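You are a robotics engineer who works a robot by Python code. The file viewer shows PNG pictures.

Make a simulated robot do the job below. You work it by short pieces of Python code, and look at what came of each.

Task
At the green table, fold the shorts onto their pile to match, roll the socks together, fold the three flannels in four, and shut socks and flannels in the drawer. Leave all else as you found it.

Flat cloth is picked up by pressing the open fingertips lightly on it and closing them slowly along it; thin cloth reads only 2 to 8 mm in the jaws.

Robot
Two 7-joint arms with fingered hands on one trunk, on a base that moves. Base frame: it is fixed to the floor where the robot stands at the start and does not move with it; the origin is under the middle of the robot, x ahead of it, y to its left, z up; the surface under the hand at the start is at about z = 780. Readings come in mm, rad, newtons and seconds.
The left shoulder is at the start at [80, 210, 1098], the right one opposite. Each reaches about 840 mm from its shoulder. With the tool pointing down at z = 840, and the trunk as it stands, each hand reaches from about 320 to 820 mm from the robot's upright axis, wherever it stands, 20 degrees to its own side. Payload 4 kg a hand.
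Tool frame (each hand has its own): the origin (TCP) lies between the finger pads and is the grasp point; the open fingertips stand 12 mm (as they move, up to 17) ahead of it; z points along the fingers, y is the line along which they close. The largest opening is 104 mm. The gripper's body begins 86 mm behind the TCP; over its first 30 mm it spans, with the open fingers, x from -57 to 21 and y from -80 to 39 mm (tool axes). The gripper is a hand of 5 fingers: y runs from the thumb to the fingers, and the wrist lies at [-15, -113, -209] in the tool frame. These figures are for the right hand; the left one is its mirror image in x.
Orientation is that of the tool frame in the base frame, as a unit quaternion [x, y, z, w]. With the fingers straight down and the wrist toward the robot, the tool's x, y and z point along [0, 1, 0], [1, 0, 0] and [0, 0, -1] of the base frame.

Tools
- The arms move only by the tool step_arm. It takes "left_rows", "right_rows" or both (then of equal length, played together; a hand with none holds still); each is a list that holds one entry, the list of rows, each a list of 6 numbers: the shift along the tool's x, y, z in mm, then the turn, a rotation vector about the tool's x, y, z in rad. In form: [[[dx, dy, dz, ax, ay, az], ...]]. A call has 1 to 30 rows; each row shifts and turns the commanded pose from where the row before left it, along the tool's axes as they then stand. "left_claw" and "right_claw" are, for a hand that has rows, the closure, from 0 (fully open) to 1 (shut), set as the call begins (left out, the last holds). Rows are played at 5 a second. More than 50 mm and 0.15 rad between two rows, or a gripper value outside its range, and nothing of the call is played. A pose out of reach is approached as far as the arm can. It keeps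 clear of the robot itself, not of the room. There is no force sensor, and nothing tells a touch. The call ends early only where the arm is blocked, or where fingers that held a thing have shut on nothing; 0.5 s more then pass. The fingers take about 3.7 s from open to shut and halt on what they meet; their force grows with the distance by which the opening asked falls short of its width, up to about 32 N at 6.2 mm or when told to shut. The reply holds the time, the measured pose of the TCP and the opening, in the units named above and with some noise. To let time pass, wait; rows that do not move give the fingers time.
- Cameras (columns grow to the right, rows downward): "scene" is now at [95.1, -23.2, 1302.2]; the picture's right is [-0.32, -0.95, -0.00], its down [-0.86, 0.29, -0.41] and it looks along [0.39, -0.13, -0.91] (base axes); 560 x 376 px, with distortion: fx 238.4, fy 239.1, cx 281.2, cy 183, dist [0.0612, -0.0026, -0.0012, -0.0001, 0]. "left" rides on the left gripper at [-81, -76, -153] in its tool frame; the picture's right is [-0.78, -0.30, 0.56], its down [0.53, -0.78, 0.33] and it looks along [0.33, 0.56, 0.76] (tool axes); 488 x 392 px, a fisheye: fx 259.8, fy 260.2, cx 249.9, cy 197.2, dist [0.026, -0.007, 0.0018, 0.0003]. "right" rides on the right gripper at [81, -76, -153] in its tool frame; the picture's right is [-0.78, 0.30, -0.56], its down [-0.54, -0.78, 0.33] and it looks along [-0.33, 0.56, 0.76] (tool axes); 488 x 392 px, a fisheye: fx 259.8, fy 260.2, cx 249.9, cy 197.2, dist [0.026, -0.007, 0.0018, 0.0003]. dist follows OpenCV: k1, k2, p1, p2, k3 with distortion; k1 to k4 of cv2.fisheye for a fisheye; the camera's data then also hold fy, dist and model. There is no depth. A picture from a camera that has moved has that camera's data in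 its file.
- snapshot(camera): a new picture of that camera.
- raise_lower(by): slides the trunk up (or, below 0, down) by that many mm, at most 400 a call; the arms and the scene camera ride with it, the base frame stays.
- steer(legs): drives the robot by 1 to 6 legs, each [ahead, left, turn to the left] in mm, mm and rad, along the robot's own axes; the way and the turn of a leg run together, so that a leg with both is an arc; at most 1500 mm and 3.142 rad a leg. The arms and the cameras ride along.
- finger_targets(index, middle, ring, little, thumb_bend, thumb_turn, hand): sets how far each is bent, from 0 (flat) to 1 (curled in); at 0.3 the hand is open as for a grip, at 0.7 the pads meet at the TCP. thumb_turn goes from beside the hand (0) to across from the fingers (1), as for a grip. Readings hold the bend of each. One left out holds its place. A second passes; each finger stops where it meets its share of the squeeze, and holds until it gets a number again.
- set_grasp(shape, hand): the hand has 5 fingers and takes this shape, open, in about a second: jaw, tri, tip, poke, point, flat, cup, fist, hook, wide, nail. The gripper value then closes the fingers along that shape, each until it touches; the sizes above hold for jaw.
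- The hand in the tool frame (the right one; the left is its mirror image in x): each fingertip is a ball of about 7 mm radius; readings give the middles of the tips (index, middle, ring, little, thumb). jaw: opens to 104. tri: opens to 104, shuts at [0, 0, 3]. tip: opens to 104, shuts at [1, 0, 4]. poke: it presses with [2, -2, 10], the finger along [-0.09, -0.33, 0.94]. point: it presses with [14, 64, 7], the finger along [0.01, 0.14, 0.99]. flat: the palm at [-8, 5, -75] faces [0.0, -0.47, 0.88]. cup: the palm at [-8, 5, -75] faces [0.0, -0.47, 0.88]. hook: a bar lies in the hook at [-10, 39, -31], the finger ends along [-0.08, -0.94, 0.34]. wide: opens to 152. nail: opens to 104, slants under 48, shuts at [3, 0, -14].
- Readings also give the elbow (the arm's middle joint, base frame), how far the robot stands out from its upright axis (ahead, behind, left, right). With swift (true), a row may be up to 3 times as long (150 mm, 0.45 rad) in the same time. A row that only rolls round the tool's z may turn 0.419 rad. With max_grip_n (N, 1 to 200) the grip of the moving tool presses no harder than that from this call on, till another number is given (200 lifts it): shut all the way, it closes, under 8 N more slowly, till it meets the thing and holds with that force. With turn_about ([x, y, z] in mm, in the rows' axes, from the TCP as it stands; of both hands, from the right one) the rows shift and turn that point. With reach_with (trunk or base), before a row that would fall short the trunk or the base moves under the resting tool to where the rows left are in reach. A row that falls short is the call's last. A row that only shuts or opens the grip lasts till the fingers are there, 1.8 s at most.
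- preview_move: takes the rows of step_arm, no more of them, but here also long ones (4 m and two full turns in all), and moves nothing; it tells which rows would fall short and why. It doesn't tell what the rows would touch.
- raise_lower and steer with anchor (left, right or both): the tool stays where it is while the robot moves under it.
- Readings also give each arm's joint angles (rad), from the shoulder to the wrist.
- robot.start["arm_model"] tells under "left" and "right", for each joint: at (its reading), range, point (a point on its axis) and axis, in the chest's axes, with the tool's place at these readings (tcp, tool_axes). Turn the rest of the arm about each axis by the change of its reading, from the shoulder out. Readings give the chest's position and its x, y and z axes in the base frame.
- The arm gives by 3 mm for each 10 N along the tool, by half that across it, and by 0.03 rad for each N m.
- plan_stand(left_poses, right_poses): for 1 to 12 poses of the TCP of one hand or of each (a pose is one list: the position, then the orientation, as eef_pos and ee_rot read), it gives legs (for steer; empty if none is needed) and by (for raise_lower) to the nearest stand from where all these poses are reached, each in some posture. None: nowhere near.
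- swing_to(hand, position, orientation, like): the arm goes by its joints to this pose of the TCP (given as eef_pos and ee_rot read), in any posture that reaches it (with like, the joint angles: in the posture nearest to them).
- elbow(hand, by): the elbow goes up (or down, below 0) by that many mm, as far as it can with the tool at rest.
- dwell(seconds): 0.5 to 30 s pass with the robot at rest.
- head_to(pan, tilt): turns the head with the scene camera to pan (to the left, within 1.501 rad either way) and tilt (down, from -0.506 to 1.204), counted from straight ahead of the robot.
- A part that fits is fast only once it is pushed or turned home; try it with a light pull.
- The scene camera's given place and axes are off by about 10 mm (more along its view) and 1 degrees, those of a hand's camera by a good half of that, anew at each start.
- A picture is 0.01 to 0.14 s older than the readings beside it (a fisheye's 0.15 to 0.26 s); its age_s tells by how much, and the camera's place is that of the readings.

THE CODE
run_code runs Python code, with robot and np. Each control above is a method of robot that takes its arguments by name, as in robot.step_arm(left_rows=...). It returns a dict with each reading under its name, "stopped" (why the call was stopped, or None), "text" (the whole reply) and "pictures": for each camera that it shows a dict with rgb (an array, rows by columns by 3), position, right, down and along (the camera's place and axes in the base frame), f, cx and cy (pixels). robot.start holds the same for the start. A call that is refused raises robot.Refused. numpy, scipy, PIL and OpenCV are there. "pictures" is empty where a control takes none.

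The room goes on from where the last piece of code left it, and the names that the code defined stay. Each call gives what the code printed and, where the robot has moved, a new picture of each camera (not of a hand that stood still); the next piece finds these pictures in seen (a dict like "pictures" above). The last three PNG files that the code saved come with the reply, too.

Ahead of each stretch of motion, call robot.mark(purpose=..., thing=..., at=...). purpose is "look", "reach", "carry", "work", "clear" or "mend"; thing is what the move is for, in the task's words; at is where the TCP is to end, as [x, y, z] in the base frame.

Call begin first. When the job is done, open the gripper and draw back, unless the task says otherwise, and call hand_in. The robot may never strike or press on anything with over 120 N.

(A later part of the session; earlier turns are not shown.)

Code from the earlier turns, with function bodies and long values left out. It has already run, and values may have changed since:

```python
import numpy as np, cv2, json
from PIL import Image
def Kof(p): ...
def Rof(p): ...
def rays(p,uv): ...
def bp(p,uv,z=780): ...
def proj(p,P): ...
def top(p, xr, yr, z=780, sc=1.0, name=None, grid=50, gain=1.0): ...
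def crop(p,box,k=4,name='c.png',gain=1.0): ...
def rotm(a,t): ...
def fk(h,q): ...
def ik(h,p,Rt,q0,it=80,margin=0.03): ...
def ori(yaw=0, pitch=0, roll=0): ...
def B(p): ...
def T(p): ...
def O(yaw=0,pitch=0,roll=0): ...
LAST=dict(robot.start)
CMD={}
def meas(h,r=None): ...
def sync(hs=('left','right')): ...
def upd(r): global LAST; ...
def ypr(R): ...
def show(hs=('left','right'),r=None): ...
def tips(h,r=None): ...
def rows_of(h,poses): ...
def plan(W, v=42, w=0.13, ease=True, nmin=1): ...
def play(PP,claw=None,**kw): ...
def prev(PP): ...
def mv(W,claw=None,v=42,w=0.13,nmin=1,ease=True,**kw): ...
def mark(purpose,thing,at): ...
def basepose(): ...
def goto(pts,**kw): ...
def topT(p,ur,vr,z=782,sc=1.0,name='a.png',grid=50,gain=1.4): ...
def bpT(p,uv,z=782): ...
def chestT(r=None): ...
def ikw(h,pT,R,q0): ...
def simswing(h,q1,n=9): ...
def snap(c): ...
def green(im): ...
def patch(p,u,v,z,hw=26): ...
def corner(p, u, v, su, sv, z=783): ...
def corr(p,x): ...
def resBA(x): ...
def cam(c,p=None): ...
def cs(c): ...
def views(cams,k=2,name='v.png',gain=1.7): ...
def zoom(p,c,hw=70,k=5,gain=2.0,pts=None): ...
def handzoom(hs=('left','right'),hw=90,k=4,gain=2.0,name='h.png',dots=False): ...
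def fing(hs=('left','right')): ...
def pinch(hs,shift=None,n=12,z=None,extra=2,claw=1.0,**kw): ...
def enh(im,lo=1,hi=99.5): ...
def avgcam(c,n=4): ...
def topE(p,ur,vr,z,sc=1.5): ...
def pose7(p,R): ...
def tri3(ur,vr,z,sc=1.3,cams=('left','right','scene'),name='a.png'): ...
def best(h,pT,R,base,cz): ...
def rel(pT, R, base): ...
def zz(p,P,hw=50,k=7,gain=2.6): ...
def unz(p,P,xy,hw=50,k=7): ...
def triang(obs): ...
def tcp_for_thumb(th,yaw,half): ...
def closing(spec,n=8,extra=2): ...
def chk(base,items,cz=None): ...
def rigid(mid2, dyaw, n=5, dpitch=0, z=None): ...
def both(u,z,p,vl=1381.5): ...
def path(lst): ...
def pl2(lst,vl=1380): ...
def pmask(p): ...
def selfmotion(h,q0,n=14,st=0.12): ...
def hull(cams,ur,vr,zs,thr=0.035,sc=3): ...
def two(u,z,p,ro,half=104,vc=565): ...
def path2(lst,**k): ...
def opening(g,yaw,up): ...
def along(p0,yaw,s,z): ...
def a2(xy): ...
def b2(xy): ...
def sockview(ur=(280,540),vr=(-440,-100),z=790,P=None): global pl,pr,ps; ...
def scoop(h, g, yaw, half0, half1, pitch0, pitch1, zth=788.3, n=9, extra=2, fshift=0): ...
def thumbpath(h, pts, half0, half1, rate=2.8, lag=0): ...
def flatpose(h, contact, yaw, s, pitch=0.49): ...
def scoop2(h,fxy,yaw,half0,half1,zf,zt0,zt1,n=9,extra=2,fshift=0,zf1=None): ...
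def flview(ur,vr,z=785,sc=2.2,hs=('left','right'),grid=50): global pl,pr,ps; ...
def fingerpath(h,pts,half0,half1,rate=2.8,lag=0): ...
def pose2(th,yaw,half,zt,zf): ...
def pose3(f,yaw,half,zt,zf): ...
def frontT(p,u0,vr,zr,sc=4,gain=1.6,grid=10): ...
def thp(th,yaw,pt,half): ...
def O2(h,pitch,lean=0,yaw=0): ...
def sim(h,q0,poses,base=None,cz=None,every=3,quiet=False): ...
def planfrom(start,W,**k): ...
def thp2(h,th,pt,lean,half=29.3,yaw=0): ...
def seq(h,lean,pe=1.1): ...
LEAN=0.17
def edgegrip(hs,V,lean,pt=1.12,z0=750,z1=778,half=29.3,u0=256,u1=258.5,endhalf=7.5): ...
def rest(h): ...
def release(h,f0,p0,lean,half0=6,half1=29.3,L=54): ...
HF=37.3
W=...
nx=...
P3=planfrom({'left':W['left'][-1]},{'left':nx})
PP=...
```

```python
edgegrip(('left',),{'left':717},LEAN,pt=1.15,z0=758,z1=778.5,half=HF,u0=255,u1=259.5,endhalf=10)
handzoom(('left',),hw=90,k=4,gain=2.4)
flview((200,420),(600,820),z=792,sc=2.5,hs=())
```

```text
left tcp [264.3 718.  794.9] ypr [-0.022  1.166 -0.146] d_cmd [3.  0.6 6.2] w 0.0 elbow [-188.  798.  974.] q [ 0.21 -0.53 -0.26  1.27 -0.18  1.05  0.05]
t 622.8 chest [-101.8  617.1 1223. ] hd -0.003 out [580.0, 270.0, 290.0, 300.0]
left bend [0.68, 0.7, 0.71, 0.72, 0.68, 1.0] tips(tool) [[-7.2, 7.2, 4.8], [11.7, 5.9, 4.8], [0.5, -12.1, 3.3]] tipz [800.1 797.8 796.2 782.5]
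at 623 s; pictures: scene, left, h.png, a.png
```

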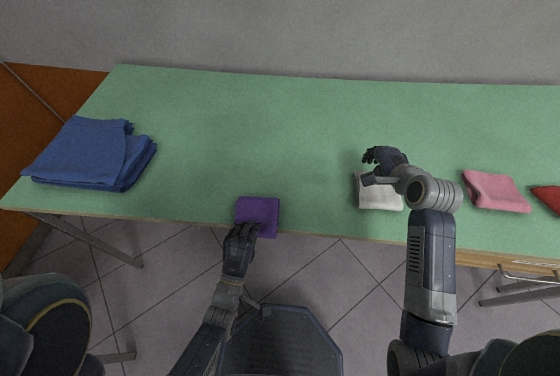

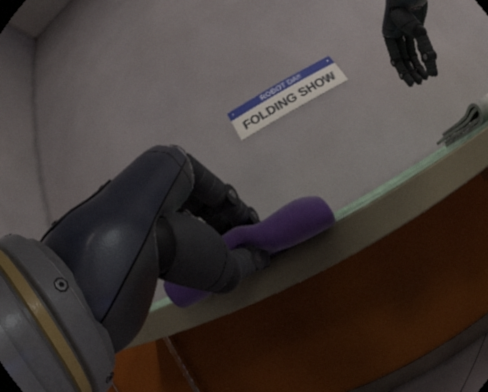

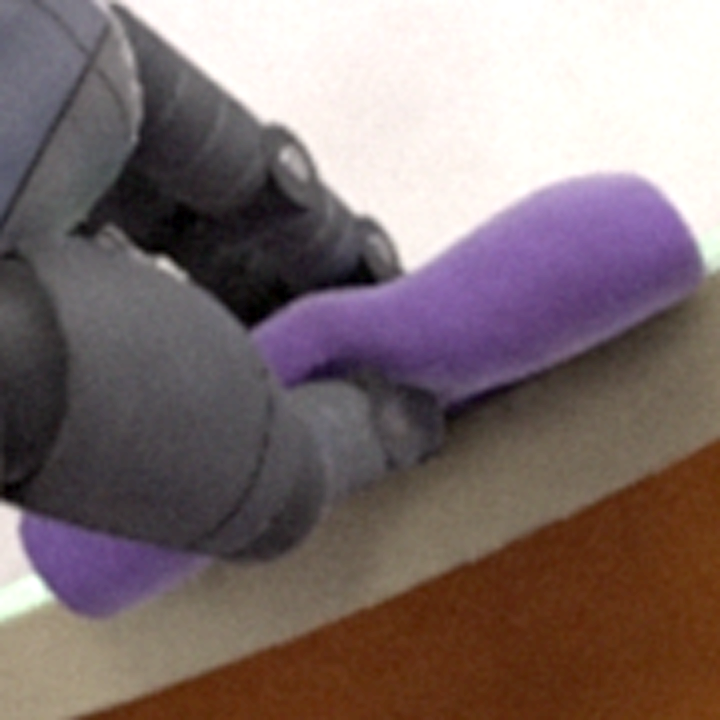

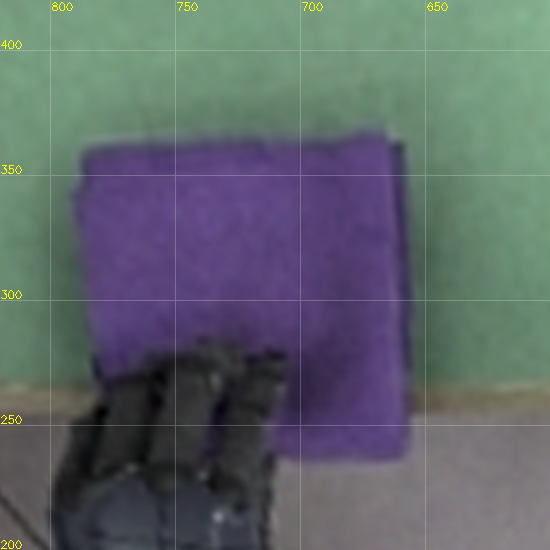

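```python
for base,cz in (((-300,110,0),1222),((-300,110,0),1170),((-300,70,0),1170),((-330,100,0),1150)):
    print(base,cz)
    du=base[0]+100; dv=base[1]-617; dz=cz-1222
    st={'right':((424+du,419+dv,890+dz),O2('right',0.3,LEAN))}
    PP=planfrom(st,{'right':[((190,-72,740),O2('right',0.9,0.05)),((243,-72,682),O2('right',1.05,0.0)),((100,-72,682),O2('right',1.05,0.0)),((-60,-72,682),O2('right',0.95,0.0)),((-110,-72,682),O2('right',0.95,0.0))]})
    print(sim('right',LAST['right_joint angles'],PP['right'],base,cz,every=4)[1:])
```

```text
(-300, 110, 0) 1222
   right 3 [191. -74. 787.] [ 0.3  -0.28 -0.18  1.55  1.97 -0.2  -2.  ] el [-321.  -72.  940.] e 0.1 m 0.87
   right 7 [227. -72. 682.] [ 1.84 -0.18 -1.45  0.71  2.63 -0.94 -2.97] el [-226.  -40.  928.] e 21.0 m 0.03
   right 11 [ 66. -72. 682.] [ 1.14 -0.39 -0.23  0.84  2.18 -1.33 -2.82] el [-281.   19.  952.] e 0.2 m 0.18
   right 15 [-90. -72. 682.] [ 0.86 -0.59  0.32  0.91  2.05 -1.59 -2.75] el [-335.   43.  983.] e 0.0 m 0.25
   right 16 [-110.  -72.  682.] [ 0.82 -0.59  0.38  0.88  2.06 -1.64 -2.76] el [-342.   40.  984.] e 0.0 m 0.24
(np.float64(0.03), np.float64(21.0))
(-300, 110, 0) 1170
   right 3 [191. -74. 777.] [ 0.22 -0.3  -0.13  1.7   1.24 -0.16 -1.24] el [-328.  -78.  890.] e 0.1 m 0.85
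   right 7 [227. -72. 682.] [ 1.56 -0.17 -1.24  0.87  2.69 -0.88 -2.97] el [-241.  -41.  876.] e 0.1 m 0.03
   right 11 [ 66. -72. 682.] [ 0.96 -0.53 -0.18  1.16  2.25 -1.18 -2.72] el [-322.   38.  922.] e 0.1 m 0.28
   right 15 [-90. -72. 682.] [ 0.76 -0.77  0.24  1.21  2.22 -1.45 -2.68] el [-379.   59.  969.] e 0.0 m 0.32
   right 16 [-110.  -72.  682.] [ 0.74 -0.79  0.29  1.18  2.23 -1.5  -2.69] el [-385.   58.  972.] e 0.0 m 0.31
(np.float64(0.03), np.float64(0.3))
(-300, 70, 0) 1170
   right 3 [191. -78. 777.] [ 0.26 -0.31 -0.28  1.7   0.66 -0.06 -0.68] el [-329. -116.  890.] e 0.3 m 0.84
   right 7 [227. -72. 682.] [-0.5  -0.01  0.26  0.86  0.32  0.87 -0.24] el [-243. -145.  871.] e 0.0 m 0.82
   right 11 [ 66. -72. 682.] [-0.55 -0.43 -0.07  1.14  0.69  1.11 -0.46] el [-342. -215.  906.] e 0.0 m 0.72
   right 15 [-90. -72. 682.] [-0.46 -0.72 -0.36  1.2   0.73  1.37 -0.51] el [-408. -240.  957.] e 0.0 m 0.43
   right 16 [-110.  -72.  682.] [-0.45 -0.74 -0.39  1.17  0.72  1.42 -0.5 ] el [-413. -240.  962.] e 0.0 m 0.41
(np.float64(0.41), np.float64(0.3))
(-330, 100, 0) 1150
   right 3 [190. -75. 772.] [ 0.41 -0.22 -0.33  1.69  0.78 -0.19 -0.8 ] el [-331.  -82.  862.] e 0.1 m 0.88
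   right 7 [227. -72. 682.] [-1.07  0.05  1.07  0.9  -0.01  0.76 -0.04] el [-264.  -95.  850.] e 0.0 m 0.79
   right 11 [ 66. -72. 682.] [-1.04 -0.48  0.21  1.24  1.    1.12 -0.56] el [-334. -242.  894.] e 0.1 m 0.67
   right 15 [-90. -72. 682.] [-0.88 -0.72 -0.26  1.34  1.06  1.43 -0.63] el [-384. -276.  938.] e 0.0 m 0.43
   right 16 [-110.  -72.  682.] [-0.85 -0.74 -0.32  1.32  1.05  1.48 -0.63] el [-389. -276.  942.] e 0.0 m 0.41
(np.float64(0.41), np.float64(0.2))
at 623 s; pictures: none, as the robot has not moved
```

```python
mark('carry','purple flannel',(330,717,935))
PP=plan({'left':[((272,717,850),O2('left',1.1,LEAN)),((325,717,935),O2('left',0.98,LEAN))]},v=22)
if prev(PP):
    play(PP); show(['left']); fing(['left'])
    pl=avgcam('left'); pr=avgcam('right'); ps=avgcam('scene')
    P=(345,717,890)
    Image.fromarray(np.hstack([zz(pl,P,120,3,2.4),zz(ps,P,45,8,1.7)])).save('h.png')
    mark('look','drawer',(330,717,935))
    upd(robot.head_to(pan=-1.5,tilt=0.8))
    q=cam('scene'); topT(q,(-1100,700),(-1000,700),z=0,sc=0.5,name='a.png',grid=200)
```

```text
every row is in reach
left tcp [325.7 716.2 935.8] ypr [-0.011  0.987 -0.161] d_cmd [ 0.7 -0.8  0.8] w 0.0 elbow [-204.  804.  985.] q [ 0.16 -0.6  -0.32  1.97 -0.2   0.24  0.11]
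t 625.1 chest [-101.2  617.1 1222.9] hd -0.003 out [580.0, 270.0, 280.0, 300.0]
left bend [0.67, 0.7, 0.73, 0.72, 0.7, 1.0] tips(tool) [[-7.2, 7.2, 4.8], [12.9, 5.1, 5.8], [-1.3, -12.0, 4.2]] tipz [939.8 935.8 931.9 923.6]
at 628 s; pictures: scene, left, h.png, a.png
```

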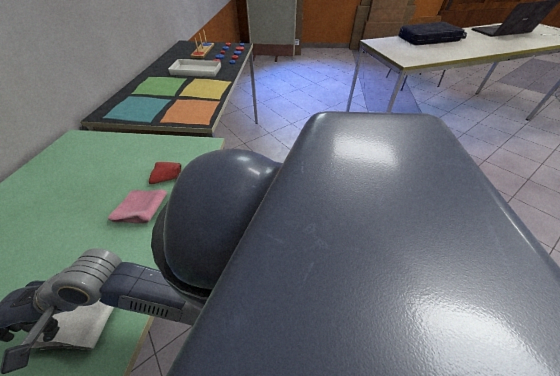

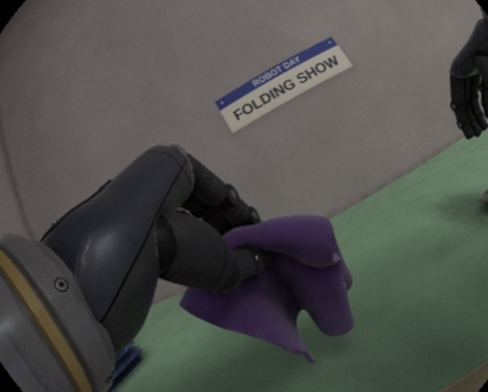

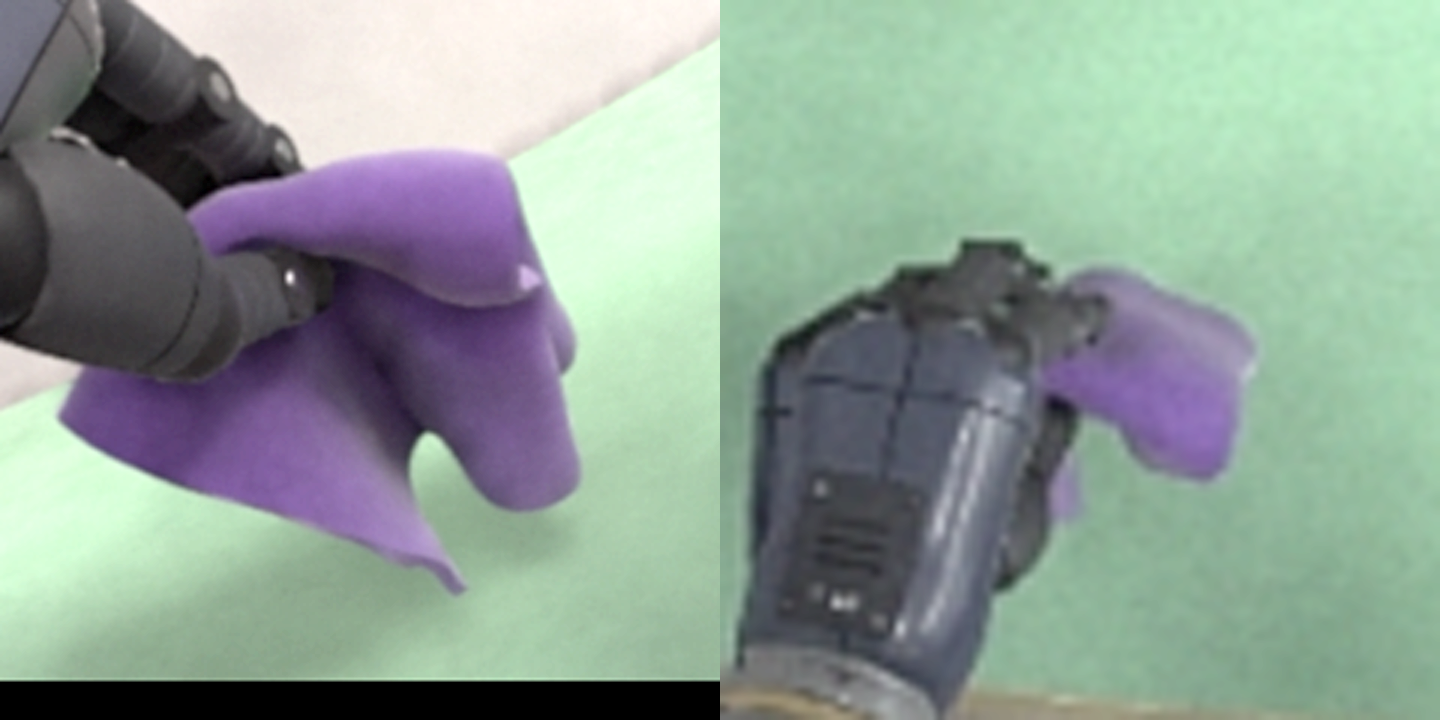

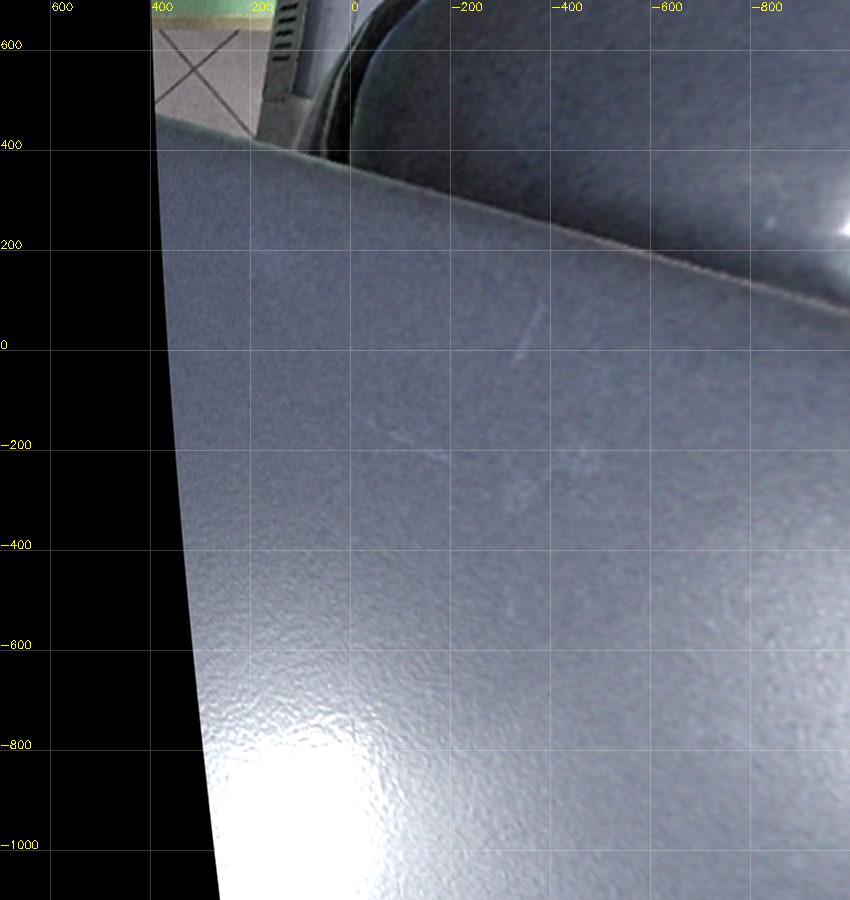

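```python
print(bpT(q,[[347,113],[385,112],[257,123],[527,118]],0))
upd(robot.head_to(pan=-0.15,tilt=1.0))
mark('reach','drawer',(243,-72,682))
goto([(-300,70,0)]); show()
ps=avgcam('scene'); pr=avgcam('right'); pl=avgcam('left')
Image.fromarray(np.hstack([zz(ps,(240,-70,690),70,6,1.7)])).save('h.png')
```

```text
[[ -666.06779204 -2092.04217283     0.        ]
 [-1107.40132938 -2135.68045575     0.        ]
 [  362.1487176  -1807.65447942     0.        ]
 [-2539.06366589 -2046.02856835     0.        ]]
left tcp [126.3 171.1 935.6] ypr [-0.014  0.978 -0.16 ] d_cmd [0. 0. 0.] w 0.0 elbow [-403.  261.  985.] q [ 0.16 -0.6  -0.32  1.98 -0.2   0.22  0.11]
right tcp [ 224.5 -126.1  889.6] ypr [-0.005  0.299  0.176] d_cmd [0. 0. 0.] w 44.7 elbow [-217. -156.  923.] q [ 0.67  0.11 -0.57  1.85  0.3  -1.01 -0.06]
t 634.1 chest [-300.9   73.  1222.9] hd -0.006 out [580.0, 270.0, 280.0, 300.0]
at 634 s; pictures: scene, right, left, h.png
```

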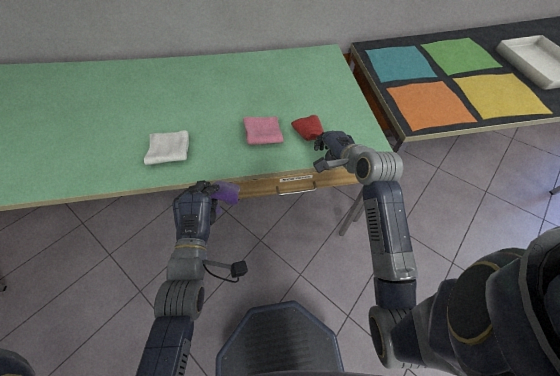

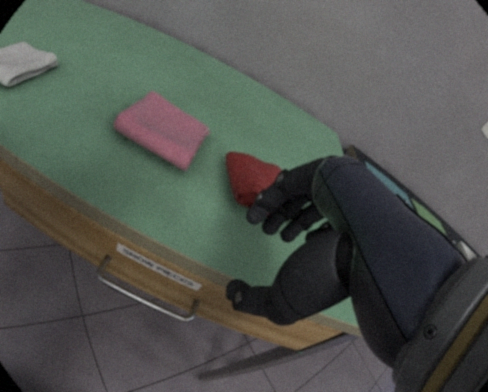

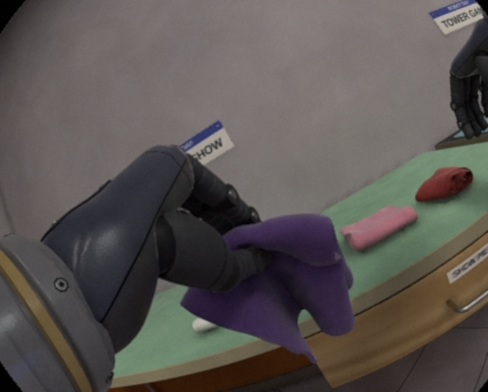

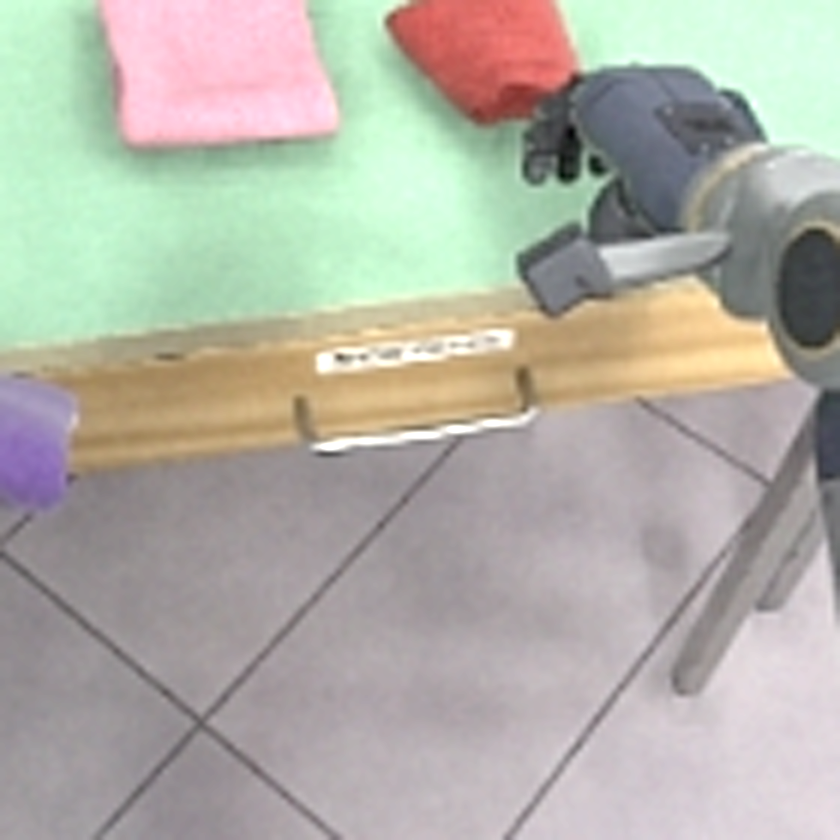

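```python
upd(robot.raise_lower(by=-48)); sync()
W={'right':[((195,-100,790),O2('right',0.65,0.08)),((180,-75,715),O2('right',0.98,0.0)),((192,-70,690),O2('right',1.05,0.0))]}
PP=plan(W,v=30,w=0.12)
P3=planfrom({'right':W['right'][-1]},{'right':[((243,-70,682),O2('right',1.05,0.0)),((-110,-70,682),O2('right',0.95,0.0))]})
print(sim('right',LAST['right_joint angles'],PP['right']+P3['right'],every=4))
if prev({'right':PP['right']+P3['right']}):
    play(PP); show(); fing(['right'])
    pr0=pr; pr=avgcam('right'); ps=avgcam('scene'); pl=avgcam('left')
    views([pr0,pr],k=2,name='h.png',gain=2.2)
```

```text
right 3 [ 195. -100.  791.] [ 0.51 -0.29 -0.39  1.76  0.65 -0.28 -0.72] el [-318.  -91.  893.] e 0.1 m 0.81
   right 7 [185. -72. 701.] [-0.75 -0.18  0.32  1.08  0.6   0.84 -0.4 ] el [-283. -181.  884.] e 0.1 m 0.97
   right 11 [207. -70. 682.] [-0.84 -0.08  0.49  0.93  0.48  0.84 -0.32] el [-259. -160.  878.] e 0.2 m 0.9
   right 15 [ 55. -70. 682.] [-0.82 -0.46 -0.02  1.2   0.94  1.14 -0.58] el [-327. -245.  915.] e 0.0 m 0.69
   right 19 [-91. -70. 682.] [-0.7  -0.65 -0.41  1.17  0.97  1.49 -0.6 ] el [-370. -266.  947.] e 0.0 m 0.51
   right 20 [-110.  -70.  682.] [-0.67 -0.66 -0.46  1.15  0.97  1.53 -0.59] el [-375. -266.  950.] e 0.0 m 0.47
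(array([-0.6732063 , -0.6630483 , -0.45883899,  1.14636236,  0.96632567,
        1.53396897, -0.59203031]), np.float64(0.47), np.float64(0.3))
every row is in reach
left tcp [126.3 171.7 887.2] ypr [-0.012  0.978 -0.164] d_cmd [-0.1  0.8 -0.9] w 0.0 elbow [-403.  261.  937.] q [ 0.16 -0.6  -0.32  1.98 -0.2   0.22  0.11]
right tcp [191.8 -68.9 689.1] ypr [0.002 1.055 0.004] d_cmd [-0.2  1.1 -0.9] w 44.5 elbow [-269. -168.  880.] q [-0.74 -0.12  0.34  0.95  0.5   0.92 -0.32]
t 638.9 chest [-300.9   73.7 1175.1] hd -0.006 out [520.0, 270.0, 280.0, 310.0]
right bend [0.53, 0.53, 0.53, 0.53, 0.52, 1.0] tips(tool) [[5.7, 29.2, 4.3], [-10.8, 29.3, 3.9], [0.5, -29.5, 3.0]] tipz [712.4 712.6 714.6 662. ]
at 639 s; pictures: scene, right, left, h.png
```

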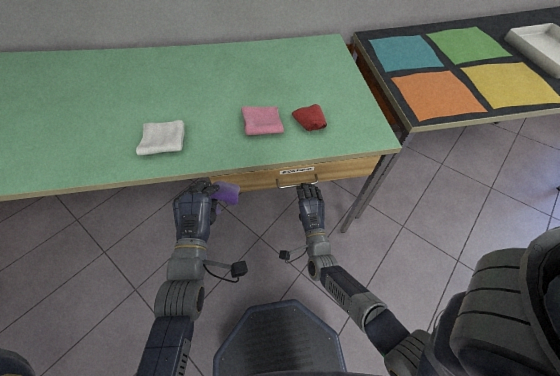

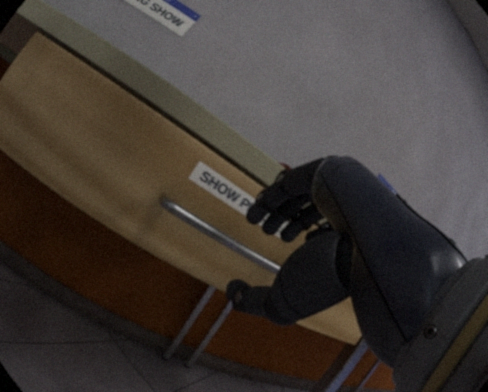

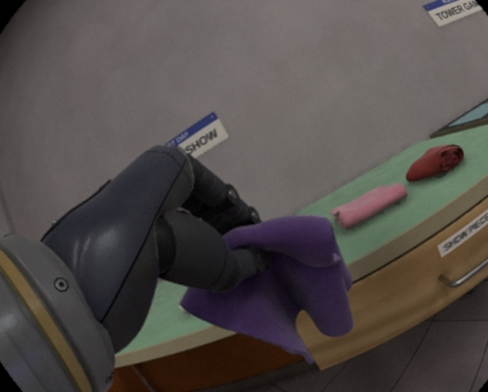

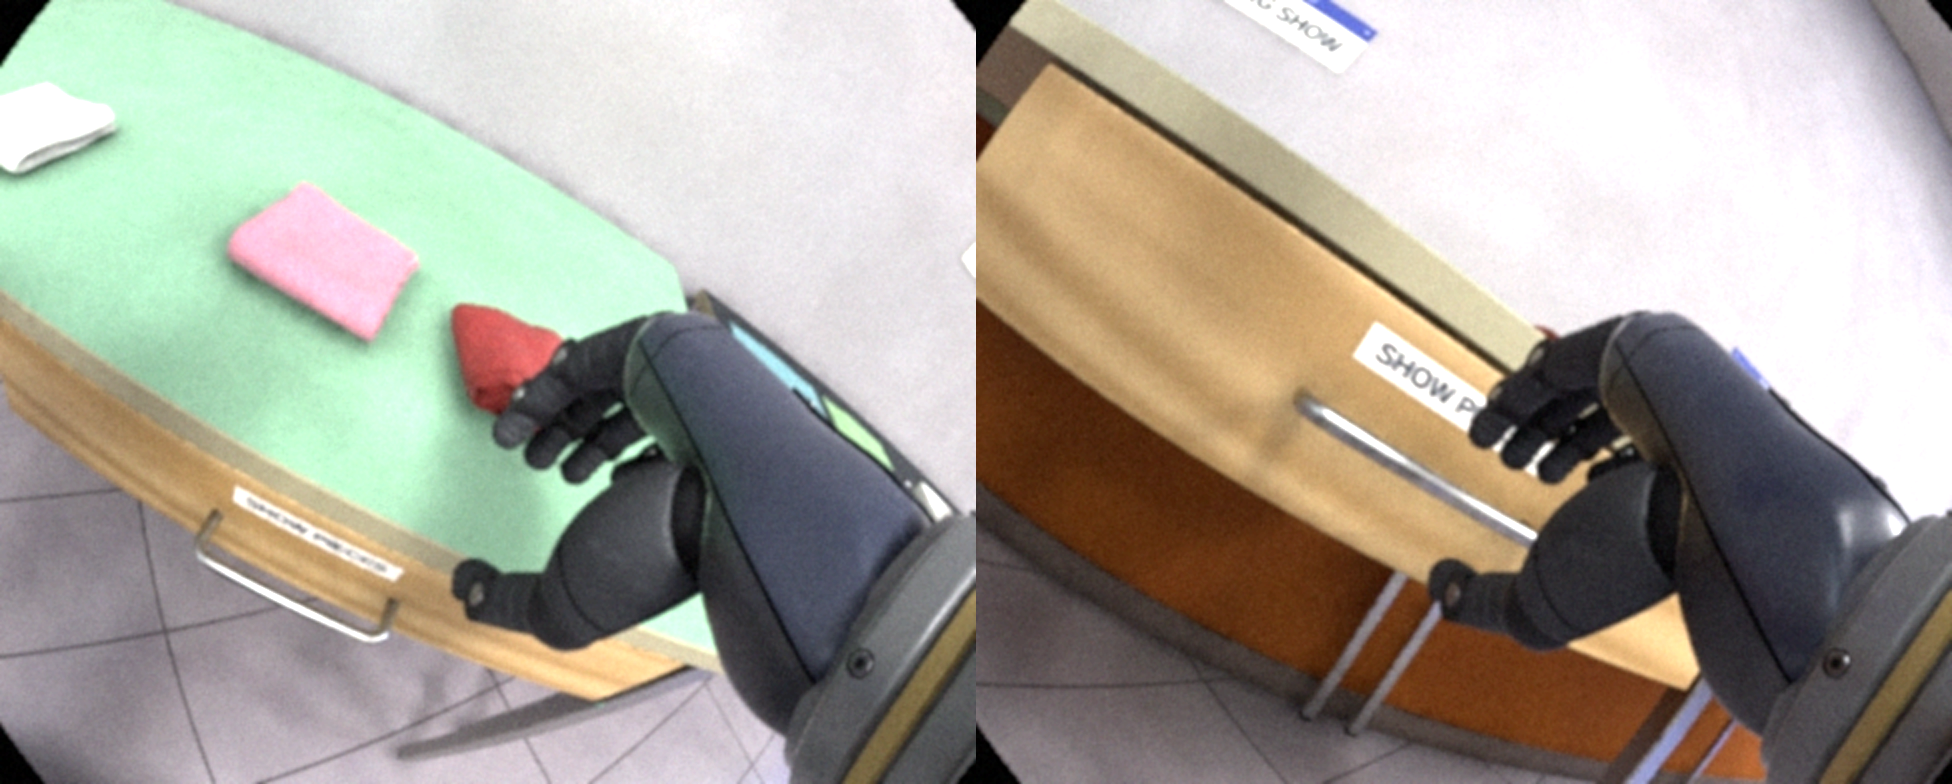

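```python
def lineuz(obs):
    A=[];b=[]
    for p,uvs in obs:
        o=T(p['position'])
        for uv in uvs:
            d=T(rays(p,[uv])[0]); n=np.array([d[2],-d[0]]); n/=np.linalg.norm(n); A.append(n); b.append(n@o[[0,2]])
    x,res,_,_=np.linalg.lstsq(np.array(A),np.array(b),rcond=None); return np.round(x,1),np.round(np.array(A)@x-b,1)
print('bar',lineuz([(pr,[[190,218],[220,236],[272,266]]),(pr0,[[112,284],[145,301],[178,316]])]))
print('label',triang([(pr,np.array([189,177.5])),(pr0,np.array([116.5,251.]))]), triang([(pr,np.array([200,161.])),(pr0,np.array([118.,244.]))]))
for uv in ([108,257],[196,301],[101,277],[190,319]):
    o=T(pr0['position']); d=T(rays(pr0,[uv])[0]); print(np.round(o+d*(683-o[2])/d[2],1))
a=frontT(pr,235,(-120,30),(640,730),5,2.4); Image.fromarray(a).save('a.png')
```

```text
bar (array([234.7, 682.4]), array([-0.1,  0. ,  0.1, -0. , -0.1,  0.1]))
label (array([268.1, -12.2, 711.3]), [1.5, 1.1]) (array([268.1, -12.4, 730.3]), [1.7, 1.3])
[267.4  -2.6 683. ]
[ 267.2 -142.5  683. ]
[235.6  -8.7 683. ]
[ 237.5 -142.3  683. ]
at 639 s; pictures: a.png
```

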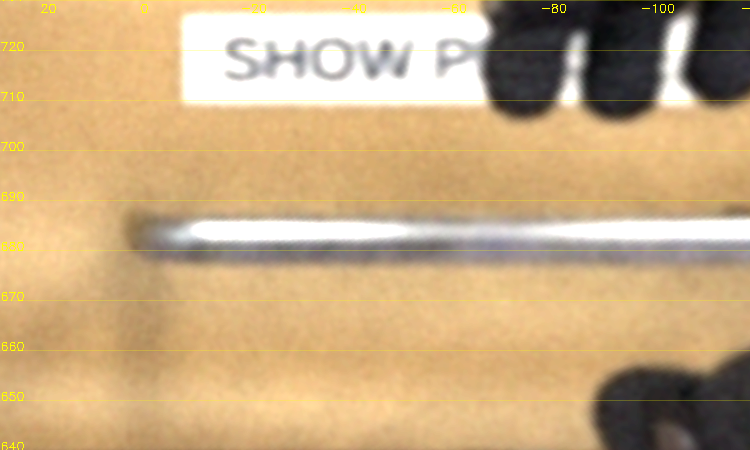

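```python
RH=O2('right',1.05,0.0)
mv({'right':[((222,-67,686),RH),((238,-66,681.5),RH)]},v=16)
mv({'right':[((241.5,-66,680),RH)]},{'right':1},nmin=8,ease=False)
show(['right']); fing(['right'])
handzoom(('right',),hw=90,k=4,gain=2.6)
```

```text
right tcp [240.8 -64.9 677.1] ypr [ 0.028  1.05  -0.029] d_cmd [-0.7  1.1 -2.9] w 3.1 elbow [-226. -127.  875.] q [-0.64  0.07  0.46  0.75  0.22  0.9  -0.2 ]
t 644.0 chest [-300.2   73.8 1175. ] hd -0.006 out [560.0, 270.0, 280.0, 300.0]
right bend [0.71, 0.71, 0.7, 0.7, 0.72, 1.0] tips(tool) [[2.4, 6.0, 2.2], [-11.1, 4.3, 2.2], [-0.2, -3.2, 0.9]] tipz [681.2 679.9 686.1 673.9]
at 644 s; pictures: scene, right, h.png
```

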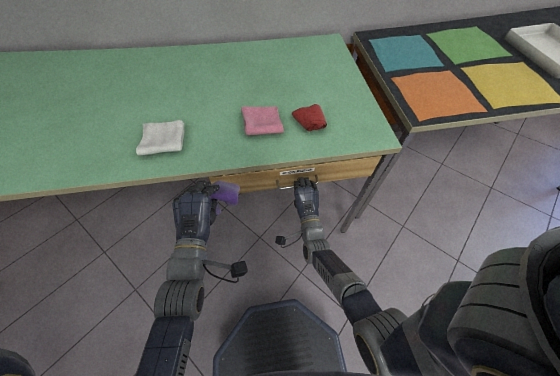

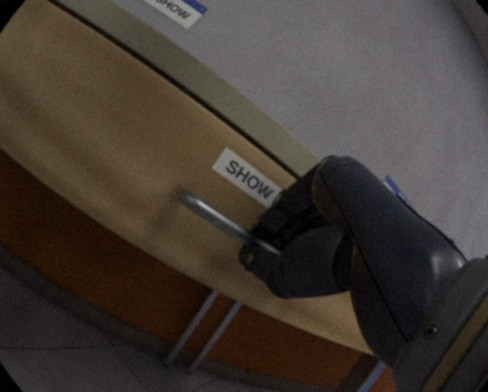

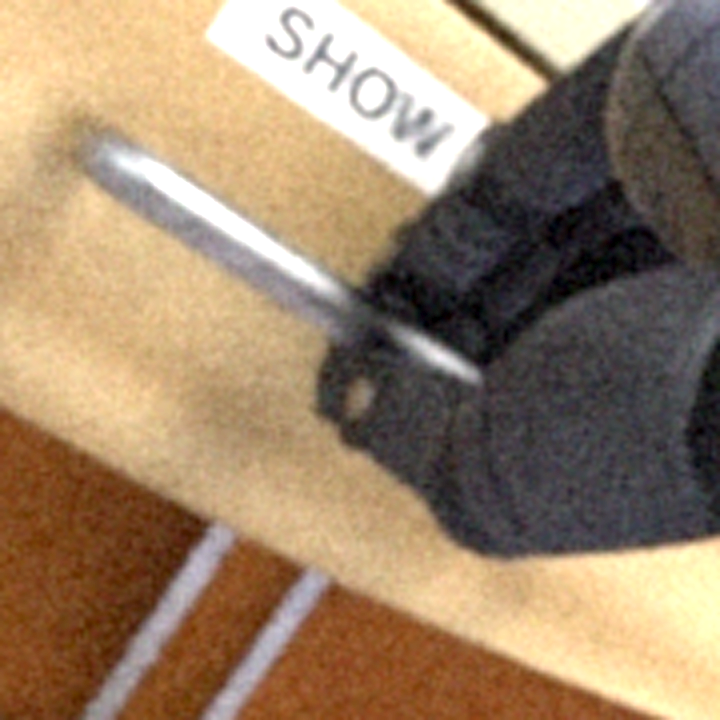

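```python
mark('work','drawer',(20,-66,679))
mv({'right':[((20,-66,679),RH)]},v=20)
show(['right']); fing(['right'])
ps=avgcam('scene'); topT(ps,(-100,560),(-420,460),z=748,sc=1.3,name='a.png',gain=1.6)
```

```text
right tcp [ 20.6 -64.8 677.5] ypr [ 0.025  1.054 -0.024] d_cmd [ 0.6  1.2 -1.5] w 3.4 elbow [-334. -235.  913.] q [-0.71 -0.45 -0.16  1.07  0.85  1.32 -0.52]
t 647.0 chest [-301.1   73.9 1174.8] hd -0.006 out [450.0, 270.0, 280.0, 380.0]
right bend [0.71, 0.71, 0.7, 0.69, 0.72, 1.0] tips(tool) [[2.4, 6.0, 2.2], [-11.1, 4.3, 2.2], [-0.2, -3.2, 0.9]] tipz [681.6 680.3 686.5 674.3]
at 647 s; pictures: scene, right, a.png
```

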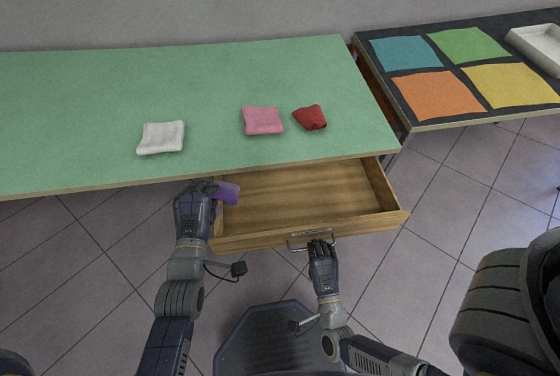

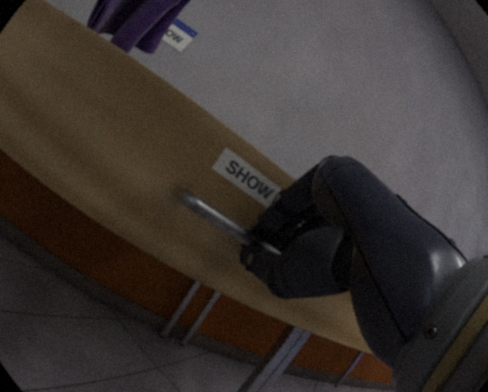

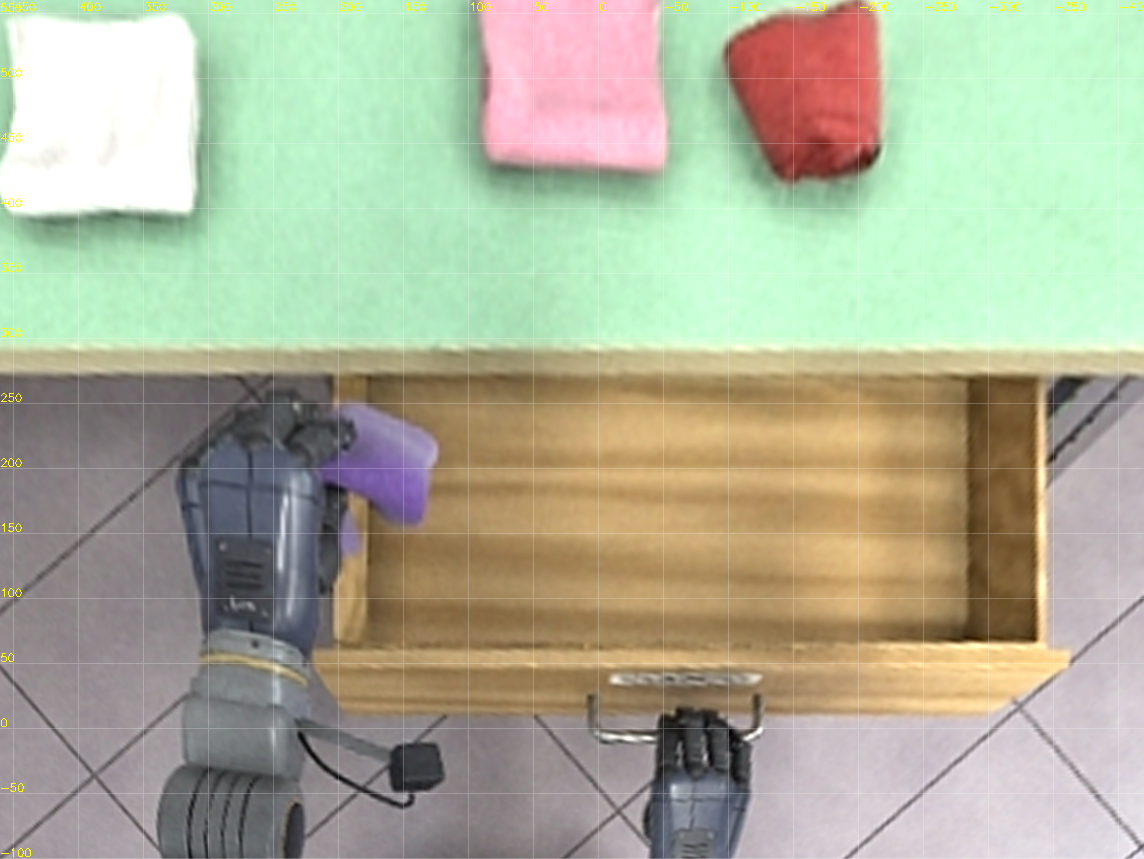

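```python
pl=avgcam('left'); print(T(pl['position']),T(ps['position']))
a=topT(pl,(0,560),(-400,260),z=650,sc=1.3,name=None,gain=2.6); b=topT(ps,(0,560),(-400,260),z=650,sc=1.3,name=None,gain=1.6)
Image.fromarray(np.hstack([a,b])).save('a.png'); views([pl],k=2.5,name='h.png',gain=2.6)
```

```text
[-53.11279028 120.61259877 914.71721122] [-194.3940964    55.07064086 1386.68394209]
at 647 s; pictures: a.png, h.png
```

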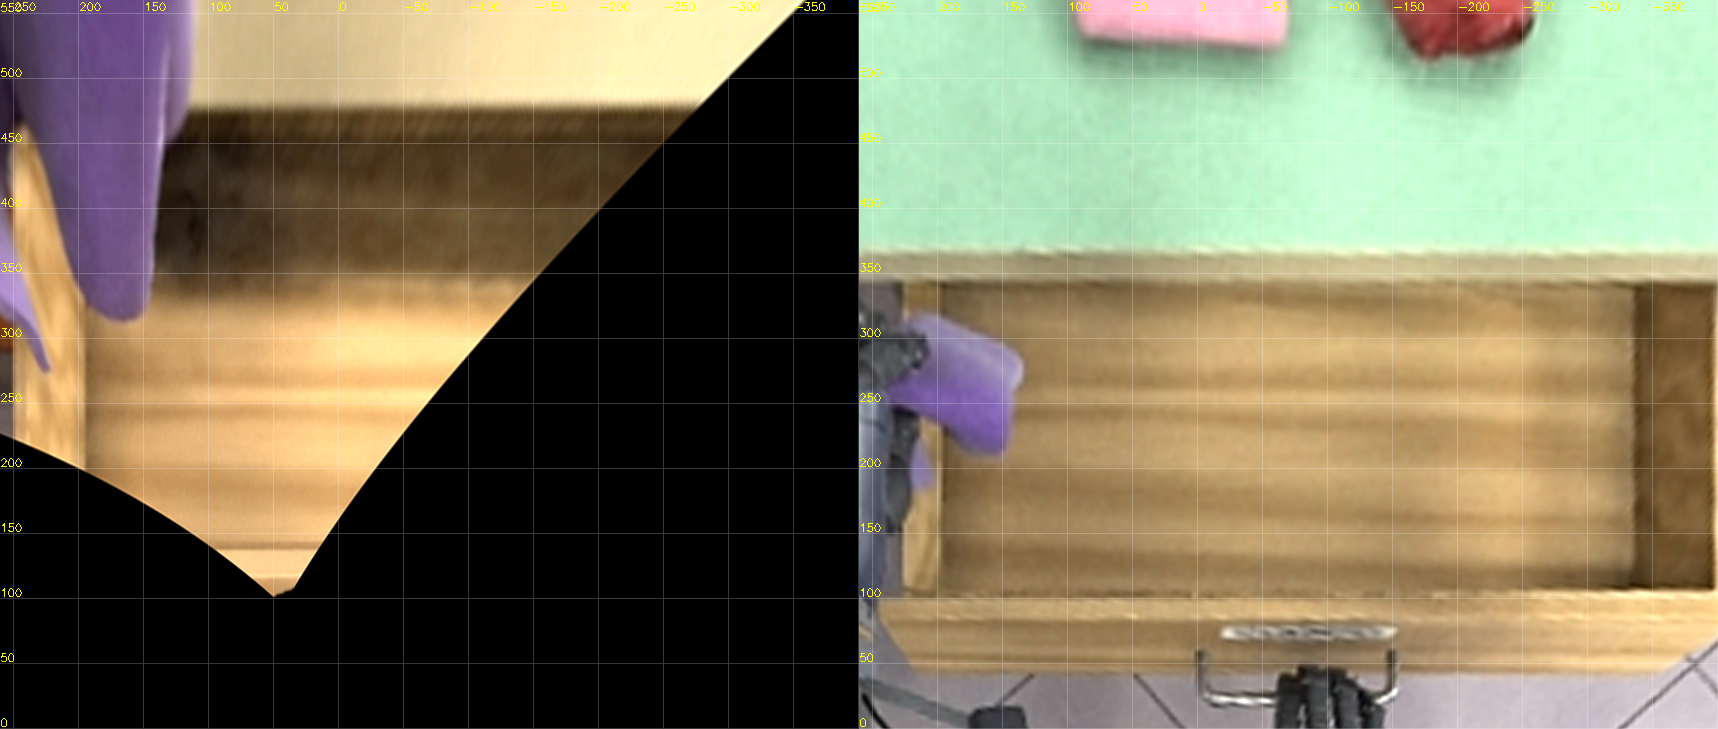

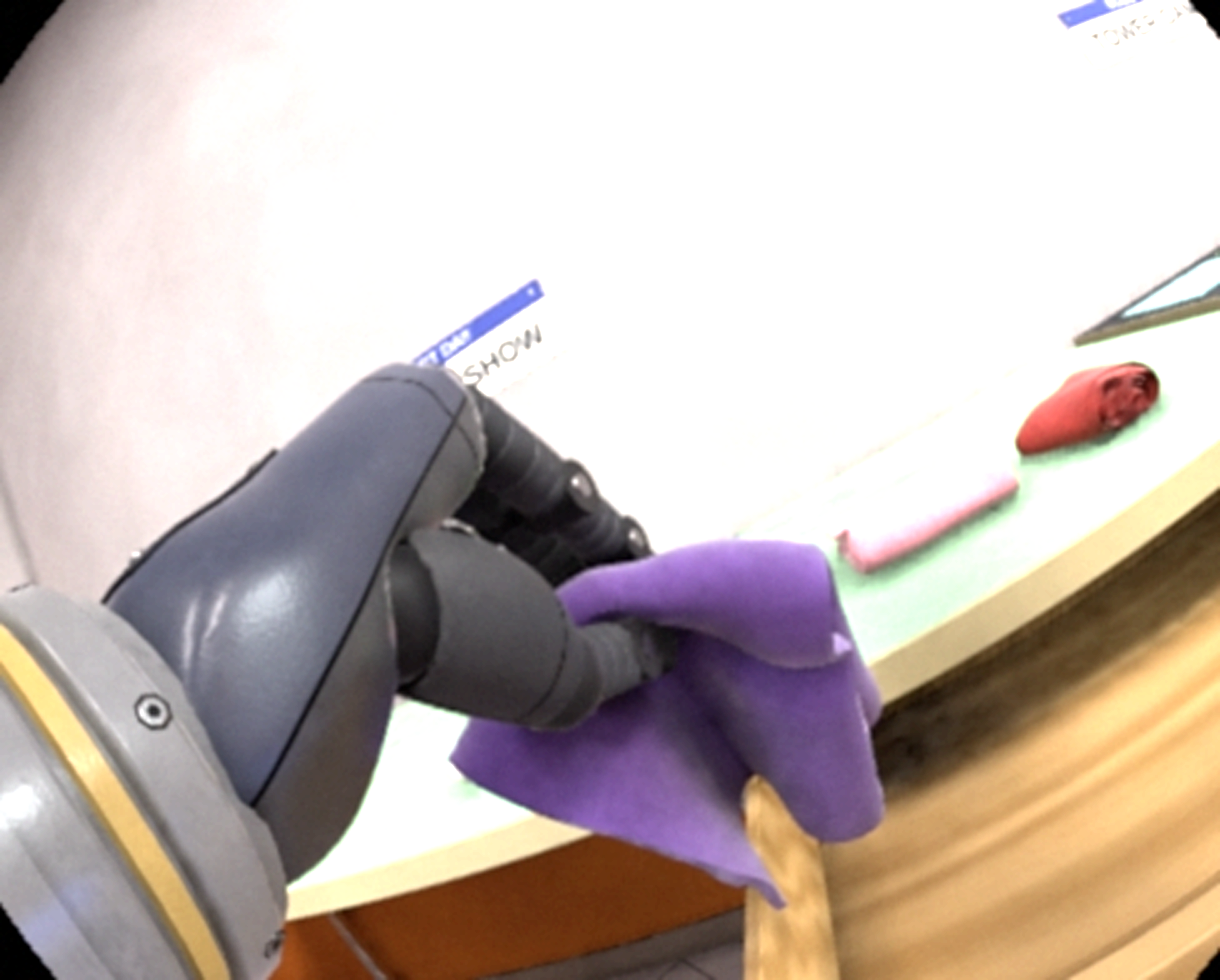

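```python
mark('work','drawer',(-110,-66,679))
for u in (-45,-70,-92,-112):
    r=mv({'right':[((u,-66,679),O2('right',1.05-0.0005*(20-u),0.0))]},v=13,ease=False)
    lag=T(meas('right')[0])[0]-u; print(u,round(lag,1),r['right_gripper_width'],r['stopped'])
    if lag>3 or r['stopped']: break
show(['right']); fing(['right'])
ps=avgcam('scene'); topT(ps,(-200,560),(-420,460),z=748,sc=1.2,name='a.png',gain=1.6)
```

```text
-45 1.2 3.6 None
-70 0.7 3.4 None
-92 1.2 3.4 None
-112 0.8 3.1 None
right tcp [-111.2  -65.   677.4] ypr [ 0.014  0.983 -0.019] d_cmd [ 0.8  1.  -1.6] w 3.1 elbow [-384. -247.  946.] q [-0.56 -0.64 -0.47  1.07  0.87  1.55 -0.56]
t 651.2 chest [-301.5   73.8 1174.5] hd -0.006 out [450.0, 270.0, 280.0, 400.0]
right bend [0.71, 0.72, 0.7, 0.7, 0.72, 1.0] tips(tool) [[1.7, 3.5, 1.4], [-10.9, 1.9, 0.0], [0.4, -3.5, 1.4]] tipz [679.5 679.1 683.2 673.7]
at 651 s; pictures: scene, right, a.png
```

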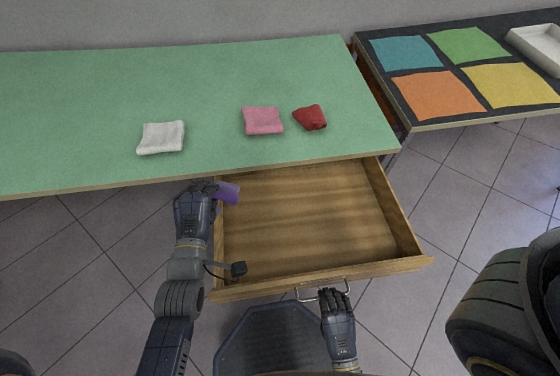

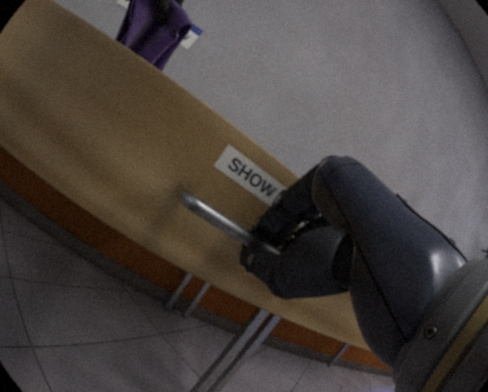

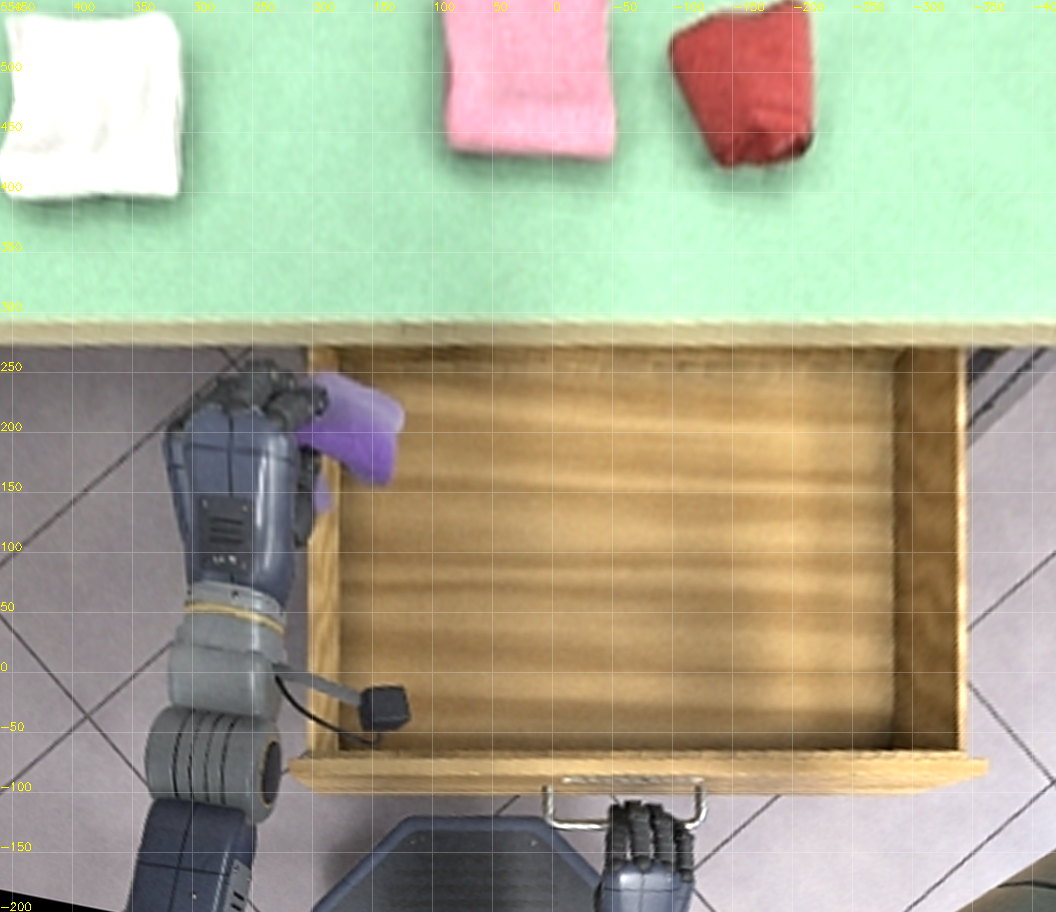

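```python
mark('clear','drawer',(120,-160,850))
Rc=CMD['right'][1]
PP=plan({'right':[((-113,-66,680),Rc),((-122,-66,684),Rc)]},nmin=5,ease=False)
P2=planfrom({'right':((-122,-66,684),Rc)},{'right':[((-150,-68,706),O2('right',0.9,0.03)),((-150,-85,790),O2('right',0.65,0.08,0.1)),((-30,-130,850),O2('right',0.55,LEAN,0.3)),((120,-160,850),O2('right',0.55,LEAN,0.45))],
    'left':[((126,171,887),O2('left',0.98,LEAN)),((140,155,880),O2('left',0.8,LEAN)),((190,115,850),O2('left',0.5,LEAN)),((222,108,795),O2('left',0.35,LEAN))]},v=32,w=0.12)
print(sim('right',LAST['right_joint angles'],PP['right']+P2['right'],every=4)); print(sim('left',LAST['left_joint angles'],P2['left'],every=4))
prev({'right':PP['right']+P2['right'],'left':[CMD['left']]*len(PP['right'])+P2['left']})
```

```text
right 3 [-120.  -66.  684.] [-0.57 -0.67 -0.48  1.1   0.87  1.56 -0.55] el [-389. -251.  951.] e 0.0 m 0.45
   right 7 [-151.  -72.  741.] [-0.72 -0.98 -0.45  1.55  0.91  1.34 -0.68] el [-415. -312. 1023.] e 0.1 m 0.17
   right 11 [-100. -109.  833.] [-1.84 -1.12 -0.4   2.13  1.61  1.72 -0.86] el [-145. -402. 1062.] e 12.1 m 0.03
   right 15 [  17. -142.  850.] [-0.61 -1.02  0.68  2.14  1.91 -0.46 -1.32] el [-449. -275. 1032.] e 0.0 m 0.13
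   right 19 [ 120. -160.  850.] [-1.17 -0.9   1.09  1.88  1.85 -0.49 -1.03] el [-335. -350.  996.] e 0.0 m 0.25
(array([-1.17467849, -0.89907135,  1.0937766 ,  1.88173718,  1.84869683,
       -0.48643468, -1.02992982]), np.float64(0.03), np.float64(96.8))
   left 3 [135. 160. 882.] [ 0.28 -0.55 -0.45  2.02 -0.2  -0.02  0.07] el [-391.  247.  929.] e 0.0 m 0.54
   left 7 [177. 123. 860.] [ 0.76 -0.38 -1.01  1.95 -0.36 -0.5   0.19] el [-321.  214.  899.] e 0.0 m 0.62
   left 11 [210. 109. 824.] [ 1.33 -0.16 -1.66  1.78 -0.37 -0.73  0.4 ] el [-253.  244.  878.] e 0.0 m 0.54
   left 14 [222. 108. 795.] [ 1.55 -0.26 -1.78  1.67 -0.31 -0.71  0.25] el [-243.  213.  883.] e 0.2 m 0.32
(array([ 1.5515548 , -0.25727677, -1.78127469,  1.6694448 , -0.31146037,
       -0.71276733,  0.25454562]), np.float64(0.32), np.float64(0.2))
right hand would fall short: row 13, 14, 15, 16, 17, 18, 19, 20 (row 13: joint 1, 2 at its end (1 is at the shoulder); short by 33.0 mm and 0.052 rad; another posture of the arm reaches the last pose; with reach_with the robot looks for a place from which the rows are in reach)
at 651 s; pictures: scene
```

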